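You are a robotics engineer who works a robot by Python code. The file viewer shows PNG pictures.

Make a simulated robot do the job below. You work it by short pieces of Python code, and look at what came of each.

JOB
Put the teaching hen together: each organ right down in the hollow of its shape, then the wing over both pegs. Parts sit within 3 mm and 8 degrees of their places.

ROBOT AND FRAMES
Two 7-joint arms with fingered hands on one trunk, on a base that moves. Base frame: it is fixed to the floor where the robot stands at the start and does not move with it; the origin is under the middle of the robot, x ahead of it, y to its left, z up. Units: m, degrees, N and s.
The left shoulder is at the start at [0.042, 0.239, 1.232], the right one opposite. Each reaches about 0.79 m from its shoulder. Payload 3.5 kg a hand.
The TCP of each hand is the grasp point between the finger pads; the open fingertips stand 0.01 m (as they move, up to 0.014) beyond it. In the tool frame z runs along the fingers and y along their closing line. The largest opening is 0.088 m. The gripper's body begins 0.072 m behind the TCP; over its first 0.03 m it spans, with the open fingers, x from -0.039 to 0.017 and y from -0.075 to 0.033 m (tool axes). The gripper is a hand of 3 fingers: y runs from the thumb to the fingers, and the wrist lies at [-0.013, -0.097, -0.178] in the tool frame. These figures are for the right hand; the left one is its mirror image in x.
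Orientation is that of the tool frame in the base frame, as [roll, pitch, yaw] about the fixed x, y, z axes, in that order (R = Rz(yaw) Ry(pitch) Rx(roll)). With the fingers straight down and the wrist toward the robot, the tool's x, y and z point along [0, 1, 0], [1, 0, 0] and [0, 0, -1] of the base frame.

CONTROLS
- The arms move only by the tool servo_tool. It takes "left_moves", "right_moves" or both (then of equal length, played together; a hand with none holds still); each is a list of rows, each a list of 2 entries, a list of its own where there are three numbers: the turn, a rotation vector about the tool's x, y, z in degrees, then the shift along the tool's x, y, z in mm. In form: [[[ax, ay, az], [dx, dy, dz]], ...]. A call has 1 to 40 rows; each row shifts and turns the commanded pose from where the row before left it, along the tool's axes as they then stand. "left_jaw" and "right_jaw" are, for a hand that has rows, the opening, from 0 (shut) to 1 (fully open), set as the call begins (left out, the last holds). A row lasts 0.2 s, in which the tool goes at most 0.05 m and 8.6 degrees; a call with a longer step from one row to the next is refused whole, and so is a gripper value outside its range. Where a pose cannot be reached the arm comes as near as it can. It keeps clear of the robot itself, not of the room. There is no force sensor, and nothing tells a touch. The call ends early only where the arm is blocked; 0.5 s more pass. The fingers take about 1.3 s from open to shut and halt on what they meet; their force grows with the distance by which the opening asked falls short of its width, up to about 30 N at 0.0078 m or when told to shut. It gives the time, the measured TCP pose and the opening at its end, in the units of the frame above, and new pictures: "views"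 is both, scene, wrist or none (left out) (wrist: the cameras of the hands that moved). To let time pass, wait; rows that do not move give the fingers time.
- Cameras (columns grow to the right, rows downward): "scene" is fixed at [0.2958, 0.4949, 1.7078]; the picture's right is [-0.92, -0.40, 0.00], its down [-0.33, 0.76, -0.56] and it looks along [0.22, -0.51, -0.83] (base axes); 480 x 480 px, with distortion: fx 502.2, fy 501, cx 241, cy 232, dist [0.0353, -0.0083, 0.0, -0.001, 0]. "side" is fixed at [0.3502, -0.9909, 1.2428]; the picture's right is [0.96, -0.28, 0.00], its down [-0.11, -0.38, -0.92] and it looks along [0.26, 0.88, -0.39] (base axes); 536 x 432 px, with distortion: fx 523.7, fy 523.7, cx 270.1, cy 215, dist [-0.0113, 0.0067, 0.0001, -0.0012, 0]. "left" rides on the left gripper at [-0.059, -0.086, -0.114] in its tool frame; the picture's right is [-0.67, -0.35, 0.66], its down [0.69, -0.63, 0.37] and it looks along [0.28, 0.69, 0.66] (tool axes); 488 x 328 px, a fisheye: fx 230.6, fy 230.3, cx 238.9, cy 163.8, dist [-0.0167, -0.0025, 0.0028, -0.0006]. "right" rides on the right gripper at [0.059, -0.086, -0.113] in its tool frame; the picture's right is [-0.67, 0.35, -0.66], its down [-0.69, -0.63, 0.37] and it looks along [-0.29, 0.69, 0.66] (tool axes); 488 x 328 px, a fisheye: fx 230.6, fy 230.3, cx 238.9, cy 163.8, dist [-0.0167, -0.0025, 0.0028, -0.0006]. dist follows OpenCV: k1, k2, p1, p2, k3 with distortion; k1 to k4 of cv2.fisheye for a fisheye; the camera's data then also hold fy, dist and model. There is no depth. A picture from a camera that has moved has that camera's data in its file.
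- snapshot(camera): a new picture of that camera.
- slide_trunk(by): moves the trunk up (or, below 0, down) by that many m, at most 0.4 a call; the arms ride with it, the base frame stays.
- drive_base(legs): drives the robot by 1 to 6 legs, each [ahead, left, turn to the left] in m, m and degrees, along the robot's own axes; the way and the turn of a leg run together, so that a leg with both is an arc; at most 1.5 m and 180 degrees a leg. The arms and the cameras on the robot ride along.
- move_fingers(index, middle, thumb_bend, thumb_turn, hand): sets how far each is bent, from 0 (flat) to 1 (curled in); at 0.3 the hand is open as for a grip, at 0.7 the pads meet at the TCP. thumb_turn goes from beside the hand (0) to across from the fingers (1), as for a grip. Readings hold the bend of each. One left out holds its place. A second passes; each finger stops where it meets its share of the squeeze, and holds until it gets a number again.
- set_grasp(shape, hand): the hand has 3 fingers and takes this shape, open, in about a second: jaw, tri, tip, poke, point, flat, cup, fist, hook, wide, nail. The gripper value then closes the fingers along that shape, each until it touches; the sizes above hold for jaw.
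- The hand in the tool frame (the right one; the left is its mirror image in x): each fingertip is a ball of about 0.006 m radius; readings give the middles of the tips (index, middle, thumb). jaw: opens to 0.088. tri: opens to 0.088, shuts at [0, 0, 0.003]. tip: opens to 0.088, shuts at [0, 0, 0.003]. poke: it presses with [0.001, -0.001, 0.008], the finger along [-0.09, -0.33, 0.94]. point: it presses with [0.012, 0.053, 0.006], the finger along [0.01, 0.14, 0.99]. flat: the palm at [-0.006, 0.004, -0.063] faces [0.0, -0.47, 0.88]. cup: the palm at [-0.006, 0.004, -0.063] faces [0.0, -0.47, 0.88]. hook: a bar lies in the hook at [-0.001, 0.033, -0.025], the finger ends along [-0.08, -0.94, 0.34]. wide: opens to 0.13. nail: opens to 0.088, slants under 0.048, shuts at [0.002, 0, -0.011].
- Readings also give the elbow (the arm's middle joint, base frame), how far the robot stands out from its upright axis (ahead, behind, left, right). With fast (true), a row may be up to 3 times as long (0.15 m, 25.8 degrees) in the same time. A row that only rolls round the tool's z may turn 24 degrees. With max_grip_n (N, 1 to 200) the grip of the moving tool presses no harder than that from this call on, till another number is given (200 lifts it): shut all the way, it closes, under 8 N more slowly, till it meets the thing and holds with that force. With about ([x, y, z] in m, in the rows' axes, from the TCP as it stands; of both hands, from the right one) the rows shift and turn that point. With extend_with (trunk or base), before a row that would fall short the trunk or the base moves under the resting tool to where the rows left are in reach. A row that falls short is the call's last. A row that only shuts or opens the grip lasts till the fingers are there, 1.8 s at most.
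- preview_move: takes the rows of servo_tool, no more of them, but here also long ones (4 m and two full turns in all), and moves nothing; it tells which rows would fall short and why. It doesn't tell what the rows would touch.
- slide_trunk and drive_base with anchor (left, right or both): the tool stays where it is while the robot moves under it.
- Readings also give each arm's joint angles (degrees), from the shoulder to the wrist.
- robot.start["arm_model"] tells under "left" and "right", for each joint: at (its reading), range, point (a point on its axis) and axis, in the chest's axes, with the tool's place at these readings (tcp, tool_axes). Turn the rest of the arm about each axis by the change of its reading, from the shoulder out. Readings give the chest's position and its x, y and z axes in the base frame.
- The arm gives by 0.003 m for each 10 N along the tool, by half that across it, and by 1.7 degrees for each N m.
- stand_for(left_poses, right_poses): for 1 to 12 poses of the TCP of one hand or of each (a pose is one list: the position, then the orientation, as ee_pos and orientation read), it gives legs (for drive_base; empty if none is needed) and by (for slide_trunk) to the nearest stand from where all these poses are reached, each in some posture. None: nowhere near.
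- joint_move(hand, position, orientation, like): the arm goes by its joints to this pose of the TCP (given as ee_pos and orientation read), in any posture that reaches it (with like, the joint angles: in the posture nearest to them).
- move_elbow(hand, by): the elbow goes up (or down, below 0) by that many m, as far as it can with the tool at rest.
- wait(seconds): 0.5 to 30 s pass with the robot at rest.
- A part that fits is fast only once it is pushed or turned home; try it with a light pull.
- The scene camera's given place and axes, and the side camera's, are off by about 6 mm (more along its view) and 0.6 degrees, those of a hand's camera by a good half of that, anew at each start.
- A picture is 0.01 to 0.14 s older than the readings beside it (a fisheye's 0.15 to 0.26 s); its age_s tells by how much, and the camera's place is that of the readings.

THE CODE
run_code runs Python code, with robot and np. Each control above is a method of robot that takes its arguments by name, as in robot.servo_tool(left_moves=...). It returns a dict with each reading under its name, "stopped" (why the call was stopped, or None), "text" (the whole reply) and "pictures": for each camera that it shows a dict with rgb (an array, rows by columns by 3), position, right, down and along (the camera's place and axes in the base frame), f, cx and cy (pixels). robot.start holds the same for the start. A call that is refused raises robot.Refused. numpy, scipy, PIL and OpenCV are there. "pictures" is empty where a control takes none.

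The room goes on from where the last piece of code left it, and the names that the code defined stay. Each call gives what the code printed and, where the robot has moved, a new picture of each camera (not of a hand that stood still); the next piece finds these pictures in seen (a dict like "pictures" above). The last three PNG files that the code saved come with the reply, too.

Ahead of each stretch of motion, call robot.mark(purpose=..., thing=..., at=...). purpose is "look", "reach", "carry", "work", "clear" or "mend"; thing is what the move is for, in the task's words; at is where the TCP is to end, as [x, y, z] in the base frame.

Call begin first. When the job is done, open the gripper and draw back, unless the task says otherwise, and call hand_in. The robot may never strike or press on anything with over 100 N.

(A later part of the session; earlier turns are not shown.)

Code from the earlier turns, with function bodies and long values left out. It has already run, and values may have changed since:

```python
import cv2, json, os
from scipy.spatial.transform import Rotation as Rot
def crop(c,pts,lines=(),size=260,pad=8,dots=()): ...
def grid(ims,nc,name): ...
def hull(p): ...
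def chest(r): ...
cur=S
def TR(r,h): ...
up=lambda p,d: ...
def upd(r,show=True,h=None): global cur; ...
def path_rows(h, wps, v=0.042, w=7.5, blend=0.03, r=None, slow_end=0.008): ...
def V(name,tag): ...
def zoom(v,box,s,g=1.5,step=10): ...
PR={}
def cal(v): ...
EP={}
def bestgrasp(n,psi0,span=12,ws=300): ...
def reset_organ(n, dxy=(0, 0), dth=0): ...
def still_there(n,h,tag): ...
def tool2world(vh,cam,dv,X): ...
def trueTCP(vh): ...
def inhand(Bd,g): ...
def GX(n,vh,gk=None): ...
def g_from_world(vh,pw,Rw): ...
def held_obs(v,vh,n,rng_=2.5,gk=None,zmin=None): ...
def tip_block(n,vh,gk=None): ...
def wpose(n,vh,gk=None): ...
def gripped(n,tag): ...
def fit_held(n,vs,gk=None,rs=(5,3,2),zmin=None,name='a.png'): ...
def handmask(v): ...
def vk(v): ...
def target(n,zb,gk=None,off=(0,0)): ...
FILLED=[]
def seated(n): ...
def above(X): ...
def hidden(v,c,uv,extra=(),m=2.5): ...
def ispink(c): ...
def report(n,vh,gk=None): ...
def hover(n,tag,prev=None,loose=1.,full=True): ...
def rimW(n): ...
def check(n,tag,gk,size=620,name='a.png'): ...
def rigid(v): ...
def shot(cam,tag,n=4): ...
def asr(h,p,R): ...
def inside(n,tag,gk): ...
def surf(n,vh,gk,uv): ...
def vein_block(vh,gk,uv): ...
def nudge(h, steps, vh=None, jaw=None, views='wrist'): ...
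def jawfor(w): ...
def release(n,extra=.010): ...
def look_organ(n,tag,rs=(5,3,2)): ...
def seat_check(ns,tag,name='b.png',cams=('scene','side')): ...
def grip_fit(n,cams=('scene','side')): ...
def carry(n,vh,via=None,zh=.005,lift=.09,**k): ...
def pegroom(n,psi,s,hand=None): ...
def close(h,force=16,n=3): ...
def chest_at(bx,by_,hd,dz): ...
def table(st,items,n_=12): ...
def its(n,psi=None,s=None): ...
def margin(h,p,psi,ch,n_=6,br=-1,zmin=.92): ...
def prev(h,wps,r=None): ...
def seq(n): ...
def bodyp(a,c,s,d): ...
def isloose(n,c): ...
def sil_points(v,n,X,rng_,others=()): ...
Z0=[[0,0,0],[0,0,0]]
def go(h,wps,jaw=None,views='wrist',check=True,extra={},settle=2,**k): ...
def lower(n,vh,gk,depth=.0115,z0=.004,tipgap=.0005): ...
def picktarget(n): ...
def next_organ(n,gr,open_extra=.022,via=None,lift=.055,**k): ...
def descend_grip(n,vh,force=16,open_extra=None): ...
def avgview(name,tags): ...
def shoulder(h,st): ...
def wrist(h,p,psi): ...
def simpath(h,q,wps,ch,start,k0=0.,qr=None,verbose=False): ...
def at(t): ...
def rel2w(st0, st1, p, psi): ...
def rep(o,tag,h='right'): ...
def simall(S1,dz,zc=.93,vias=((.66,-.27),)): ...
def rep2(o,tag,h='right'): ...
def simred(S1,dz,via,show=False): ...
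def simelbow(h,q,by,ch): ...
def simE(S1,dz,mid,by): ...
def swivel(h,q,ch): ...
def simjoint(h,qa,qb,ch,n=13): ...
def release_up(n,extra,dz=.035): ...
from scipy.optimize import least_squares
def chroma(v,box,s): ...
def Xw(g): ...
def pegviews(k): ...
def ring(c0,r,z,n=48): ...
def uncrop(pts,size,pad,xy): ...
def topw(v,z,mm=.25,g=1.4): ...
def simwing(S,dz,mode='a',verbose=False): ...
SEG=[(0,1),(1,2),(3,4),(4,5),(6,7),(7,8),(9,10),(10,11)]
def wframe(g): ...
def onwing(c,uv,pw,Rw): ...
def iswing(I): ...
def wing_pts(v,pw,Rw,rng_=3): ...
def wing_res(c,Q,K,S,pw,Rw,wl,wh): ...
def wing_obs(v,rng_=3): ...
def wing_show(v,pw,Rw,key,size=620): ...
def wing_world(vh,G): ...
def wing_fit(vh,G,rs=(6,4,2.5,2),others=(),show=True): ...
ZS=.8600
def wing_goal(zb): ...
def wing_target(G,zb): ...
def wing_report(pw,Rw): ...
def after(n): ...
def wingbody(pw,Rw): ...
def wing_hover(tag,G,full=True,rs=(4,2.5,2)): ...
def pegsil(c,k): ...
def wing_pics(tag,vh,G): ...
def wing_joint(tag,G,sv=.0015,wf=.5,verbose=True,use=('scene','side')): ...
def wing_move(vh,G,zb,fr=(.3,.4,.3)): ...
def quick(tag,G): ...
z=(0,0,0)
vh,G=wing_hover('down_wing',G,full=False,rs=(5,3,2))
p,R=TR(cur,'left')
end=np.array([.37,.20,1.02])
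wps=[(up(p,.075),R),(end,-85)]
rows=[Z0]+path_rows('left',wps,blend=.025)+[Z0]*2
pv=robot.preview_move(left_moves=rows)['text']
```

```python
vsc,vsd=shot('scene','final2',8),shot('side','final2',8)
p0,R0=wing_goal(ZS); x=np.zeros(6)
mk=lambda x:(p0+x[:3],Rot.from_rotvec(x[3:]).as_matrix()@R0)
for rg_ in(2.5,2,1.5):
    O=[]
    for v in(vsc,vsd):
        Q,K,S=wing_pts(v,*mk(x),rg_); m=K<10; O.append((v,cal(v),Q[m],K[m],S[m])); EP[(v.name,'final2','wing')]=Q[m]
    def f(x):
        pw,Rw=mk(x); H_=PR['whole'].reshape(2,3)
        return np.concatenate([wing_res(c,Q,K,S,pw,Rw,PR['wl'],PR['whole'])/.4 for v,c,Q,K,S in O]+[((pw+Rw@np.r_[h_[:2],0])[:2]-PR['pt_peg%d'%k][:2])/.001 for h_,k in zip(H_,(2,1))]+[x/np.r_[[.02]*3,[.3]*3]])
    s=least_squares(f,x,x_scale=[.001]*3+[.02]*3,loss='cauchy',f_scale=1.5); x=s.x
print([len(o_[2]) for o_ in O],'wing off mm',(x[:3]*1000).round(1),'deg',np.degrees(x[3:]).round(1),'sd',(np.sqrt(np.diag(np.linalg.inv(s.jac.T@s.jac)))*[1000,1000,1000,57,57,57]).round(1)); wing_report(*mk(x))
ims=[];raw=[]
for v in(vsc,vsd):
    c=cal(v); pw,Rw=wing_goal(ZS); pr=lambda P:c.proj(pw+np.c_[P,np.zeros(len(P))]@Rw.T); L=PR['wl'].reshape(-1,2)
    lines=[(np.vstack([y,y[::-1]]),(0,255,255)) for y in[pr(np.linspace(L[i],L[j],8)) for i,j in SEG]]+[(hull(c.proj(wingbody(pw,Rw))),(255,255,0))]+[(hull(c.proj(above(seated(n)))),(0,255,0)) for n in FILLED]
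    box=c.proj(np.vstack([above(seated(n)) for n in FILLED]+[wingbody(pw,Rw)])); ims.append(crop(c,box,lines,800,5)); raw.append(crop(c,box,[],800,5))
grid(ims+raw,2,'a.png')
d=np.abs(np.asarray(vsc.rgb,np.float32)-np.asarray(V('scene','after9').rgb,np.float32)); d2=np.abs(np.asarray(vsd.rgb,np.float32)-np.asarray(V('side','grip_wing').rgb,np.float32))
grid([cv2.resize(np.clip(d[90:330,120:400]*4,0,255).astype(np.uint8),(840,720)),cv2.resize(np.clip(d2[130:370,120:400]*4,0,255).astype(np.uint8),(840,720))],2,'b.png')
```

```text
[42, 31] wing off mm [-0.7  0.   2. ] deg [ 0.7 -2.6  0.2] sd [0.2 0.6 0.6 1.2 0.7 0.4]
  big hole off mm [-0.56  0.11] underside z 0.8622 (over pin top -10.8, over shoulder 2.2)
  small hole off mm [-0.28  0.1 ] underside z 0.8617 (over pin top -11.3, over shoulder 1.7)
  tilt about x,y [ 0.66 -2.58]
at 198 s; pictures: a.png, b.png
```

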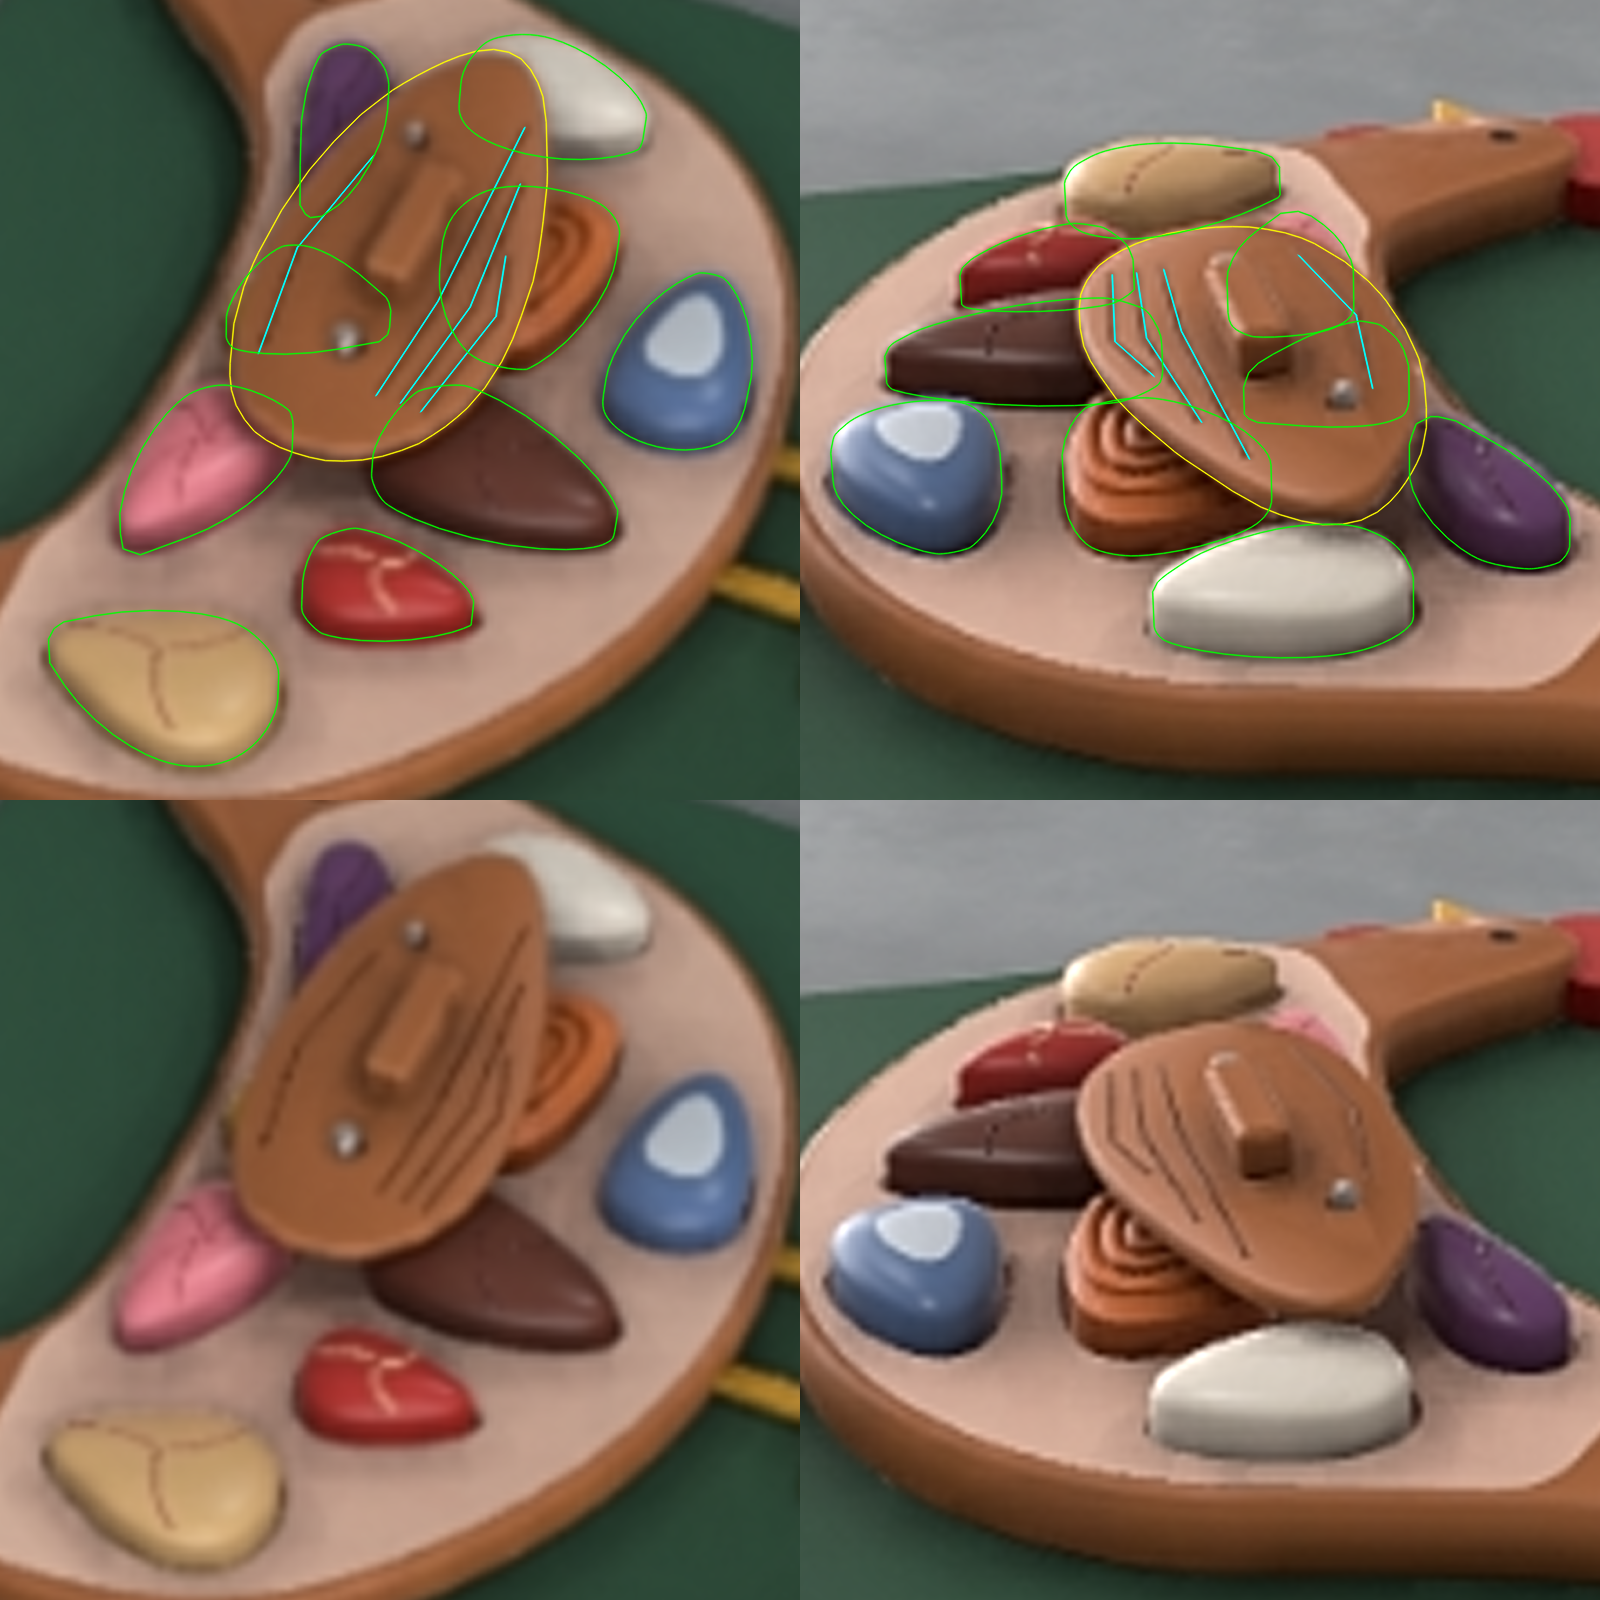

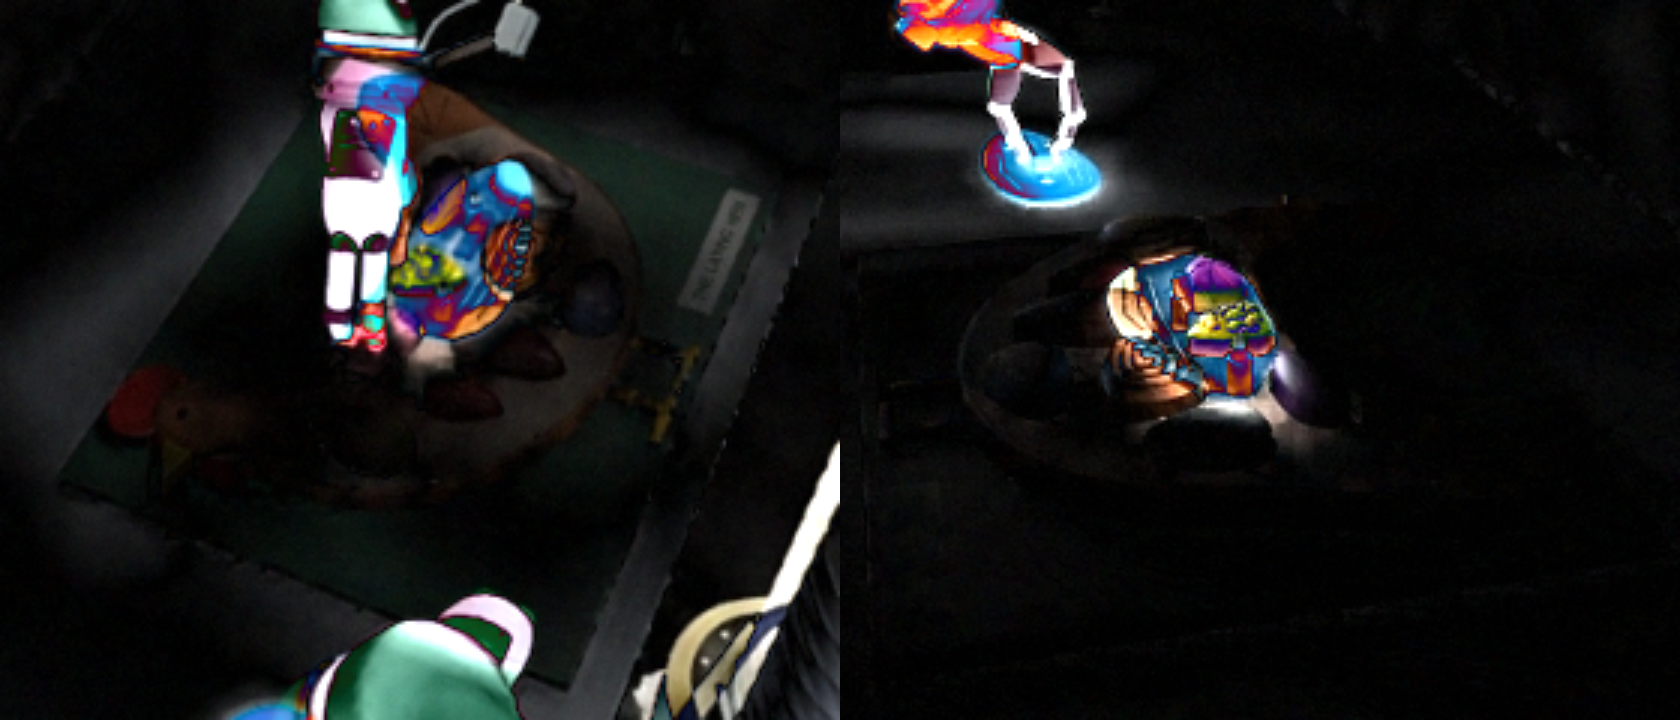

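```python
def fixedfit(tag,x0,ref=None,cams=('scene','side')):
    x=np.array(x0,float)
    for rg_ in(2.5,2,1.5):
        O=[]
        for k in cams:
            v=V(k,tag); Q,K,S=wing_pts(v,*mk(x),rg_); m=K<10; O.append((v,cal(v),Q[m],K[m],S[m]))
        def f(x):
            pw,Rw=mk(x); H_=PR['whole'].reshape(2,3)
            return np.concatenate([wing_res(c,Q,K,S,pw,Rw,PR['wl'],PR['whole'])/.4 for v,c,Q,K,S in O if len(Q)]+[((pw+Rw@np.r_[h_[:2],0])[:2]-PR['pt_peg%d'%k][:2])/.001 for h_,k in zip(H_,(2,1))]+[(x-x0)/np.r_[[.02]*3,[.3]*3]])
        s=least_squares(f,x,x_scale=[.001]*3+[.02]*3,loss='cauchy',f_scale=1.5); x=s.x
    print(tag,[len(o_[2]) for o_ in O],'off mm',(x[:3]*1000).round(1),'deg',np.degrees(x[3:]).round(1),'sd',(np.sqrt(np.diag(np.linalg.inv(s.jac.T@s.jac)))*[1000,1000,1000,57,57,57]).round(1)); return x
for t,zz in(('hov_wing4',.016),('in_wing',.007),('down_wing',.001),('final',.001),('final2',.001)): fixedfit(t,[0,0,zz,0,0,0])
grid([zoom(V('side',t),(205,205,280,280),8,1.4,5) for t in('grip_wing','in_wing','down_wing','final2')],2,'a.png')
grid([zoom(V('scene',t),(245,160,300,215),11,1.5,5) for t in('after9','in_wing','down_wing','final2')],2,'b.png')
```

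```text
hov_wing4 [6, 11] off mm [-0.5 -0.2 17.4] deg [ 0.2 -1.4  0.3] sd [0.4 0.7 1.  2.1 1.2 0.7]
in_wing [12, 12] off mm [-0.1  0.   7.7] deg [-0.8 -0.6 -0.2] sd [0.3 0.7 0.9 1.8 0.9 0.7]
down_wing [12, 12] off mm [-0.8 -0.   3.2] deg [ 0.4 -2.8  0.3] sd [0.4 0.7 1.1 2.4 1.2 0.8]
final [42, 31] off mm [-0.7 -0.   1.9] deg [ 0.7 -2.5  0.2] sd [0.2 0.6 0.6 1.2 0.7 0.4]
final2 [42, 31] off mm [-0.7  0.   2. ] deg [ 0.7 -2.6  0.2] sd [0.2 0.6 0.6 1.2 0.7 0.4]
at 198 s; pictures: a.png, b.png
```

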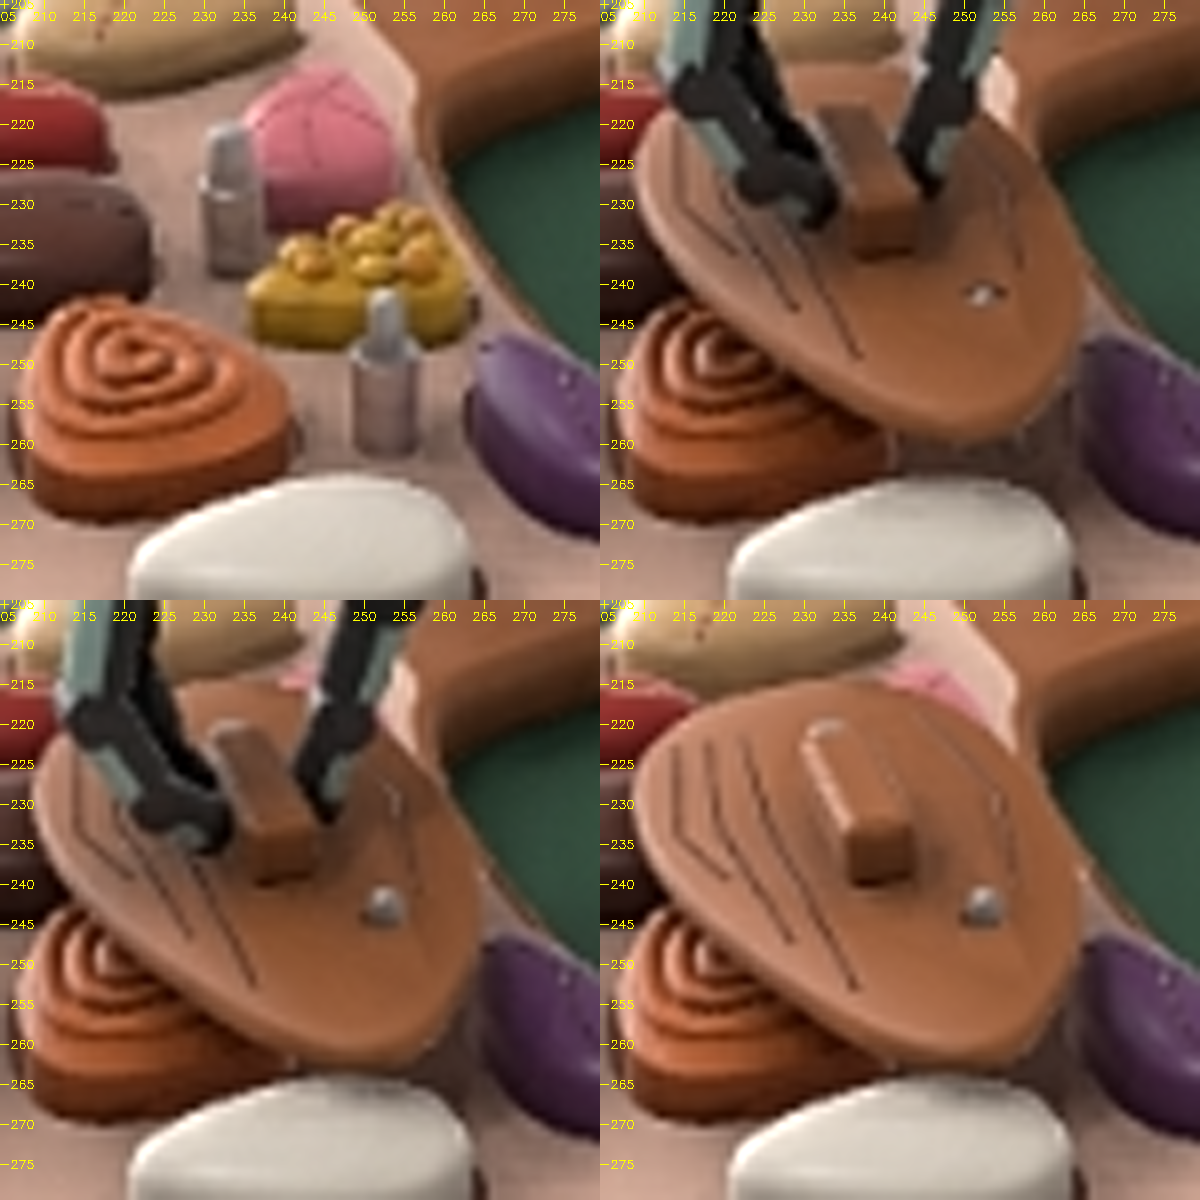

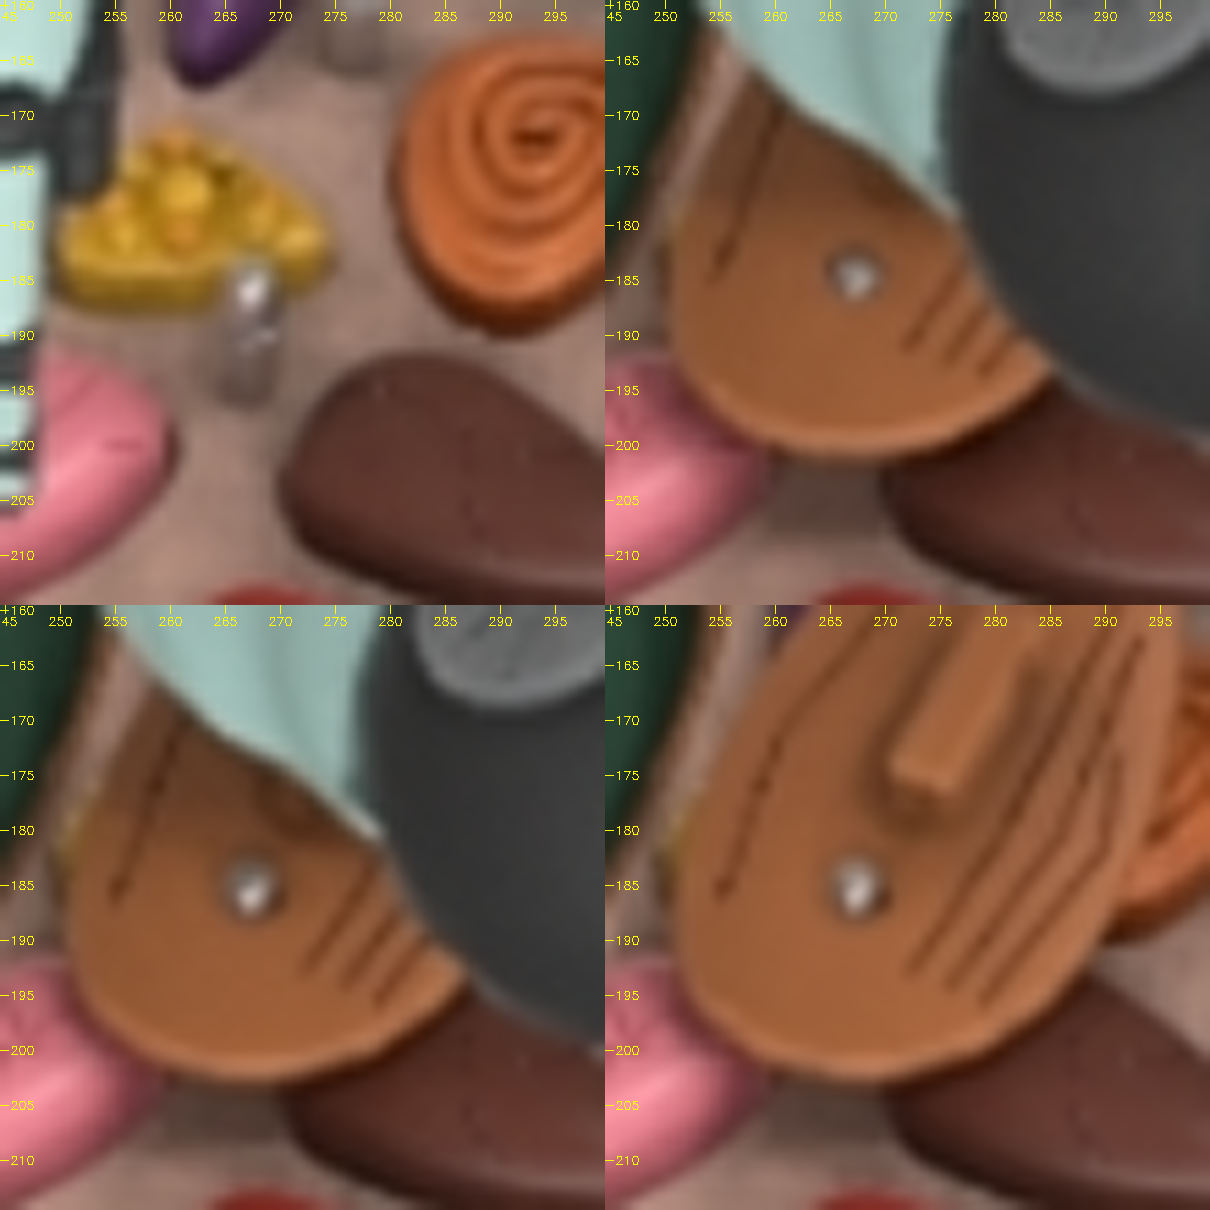

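Request:
hand_in()

```text
Handed in.
```

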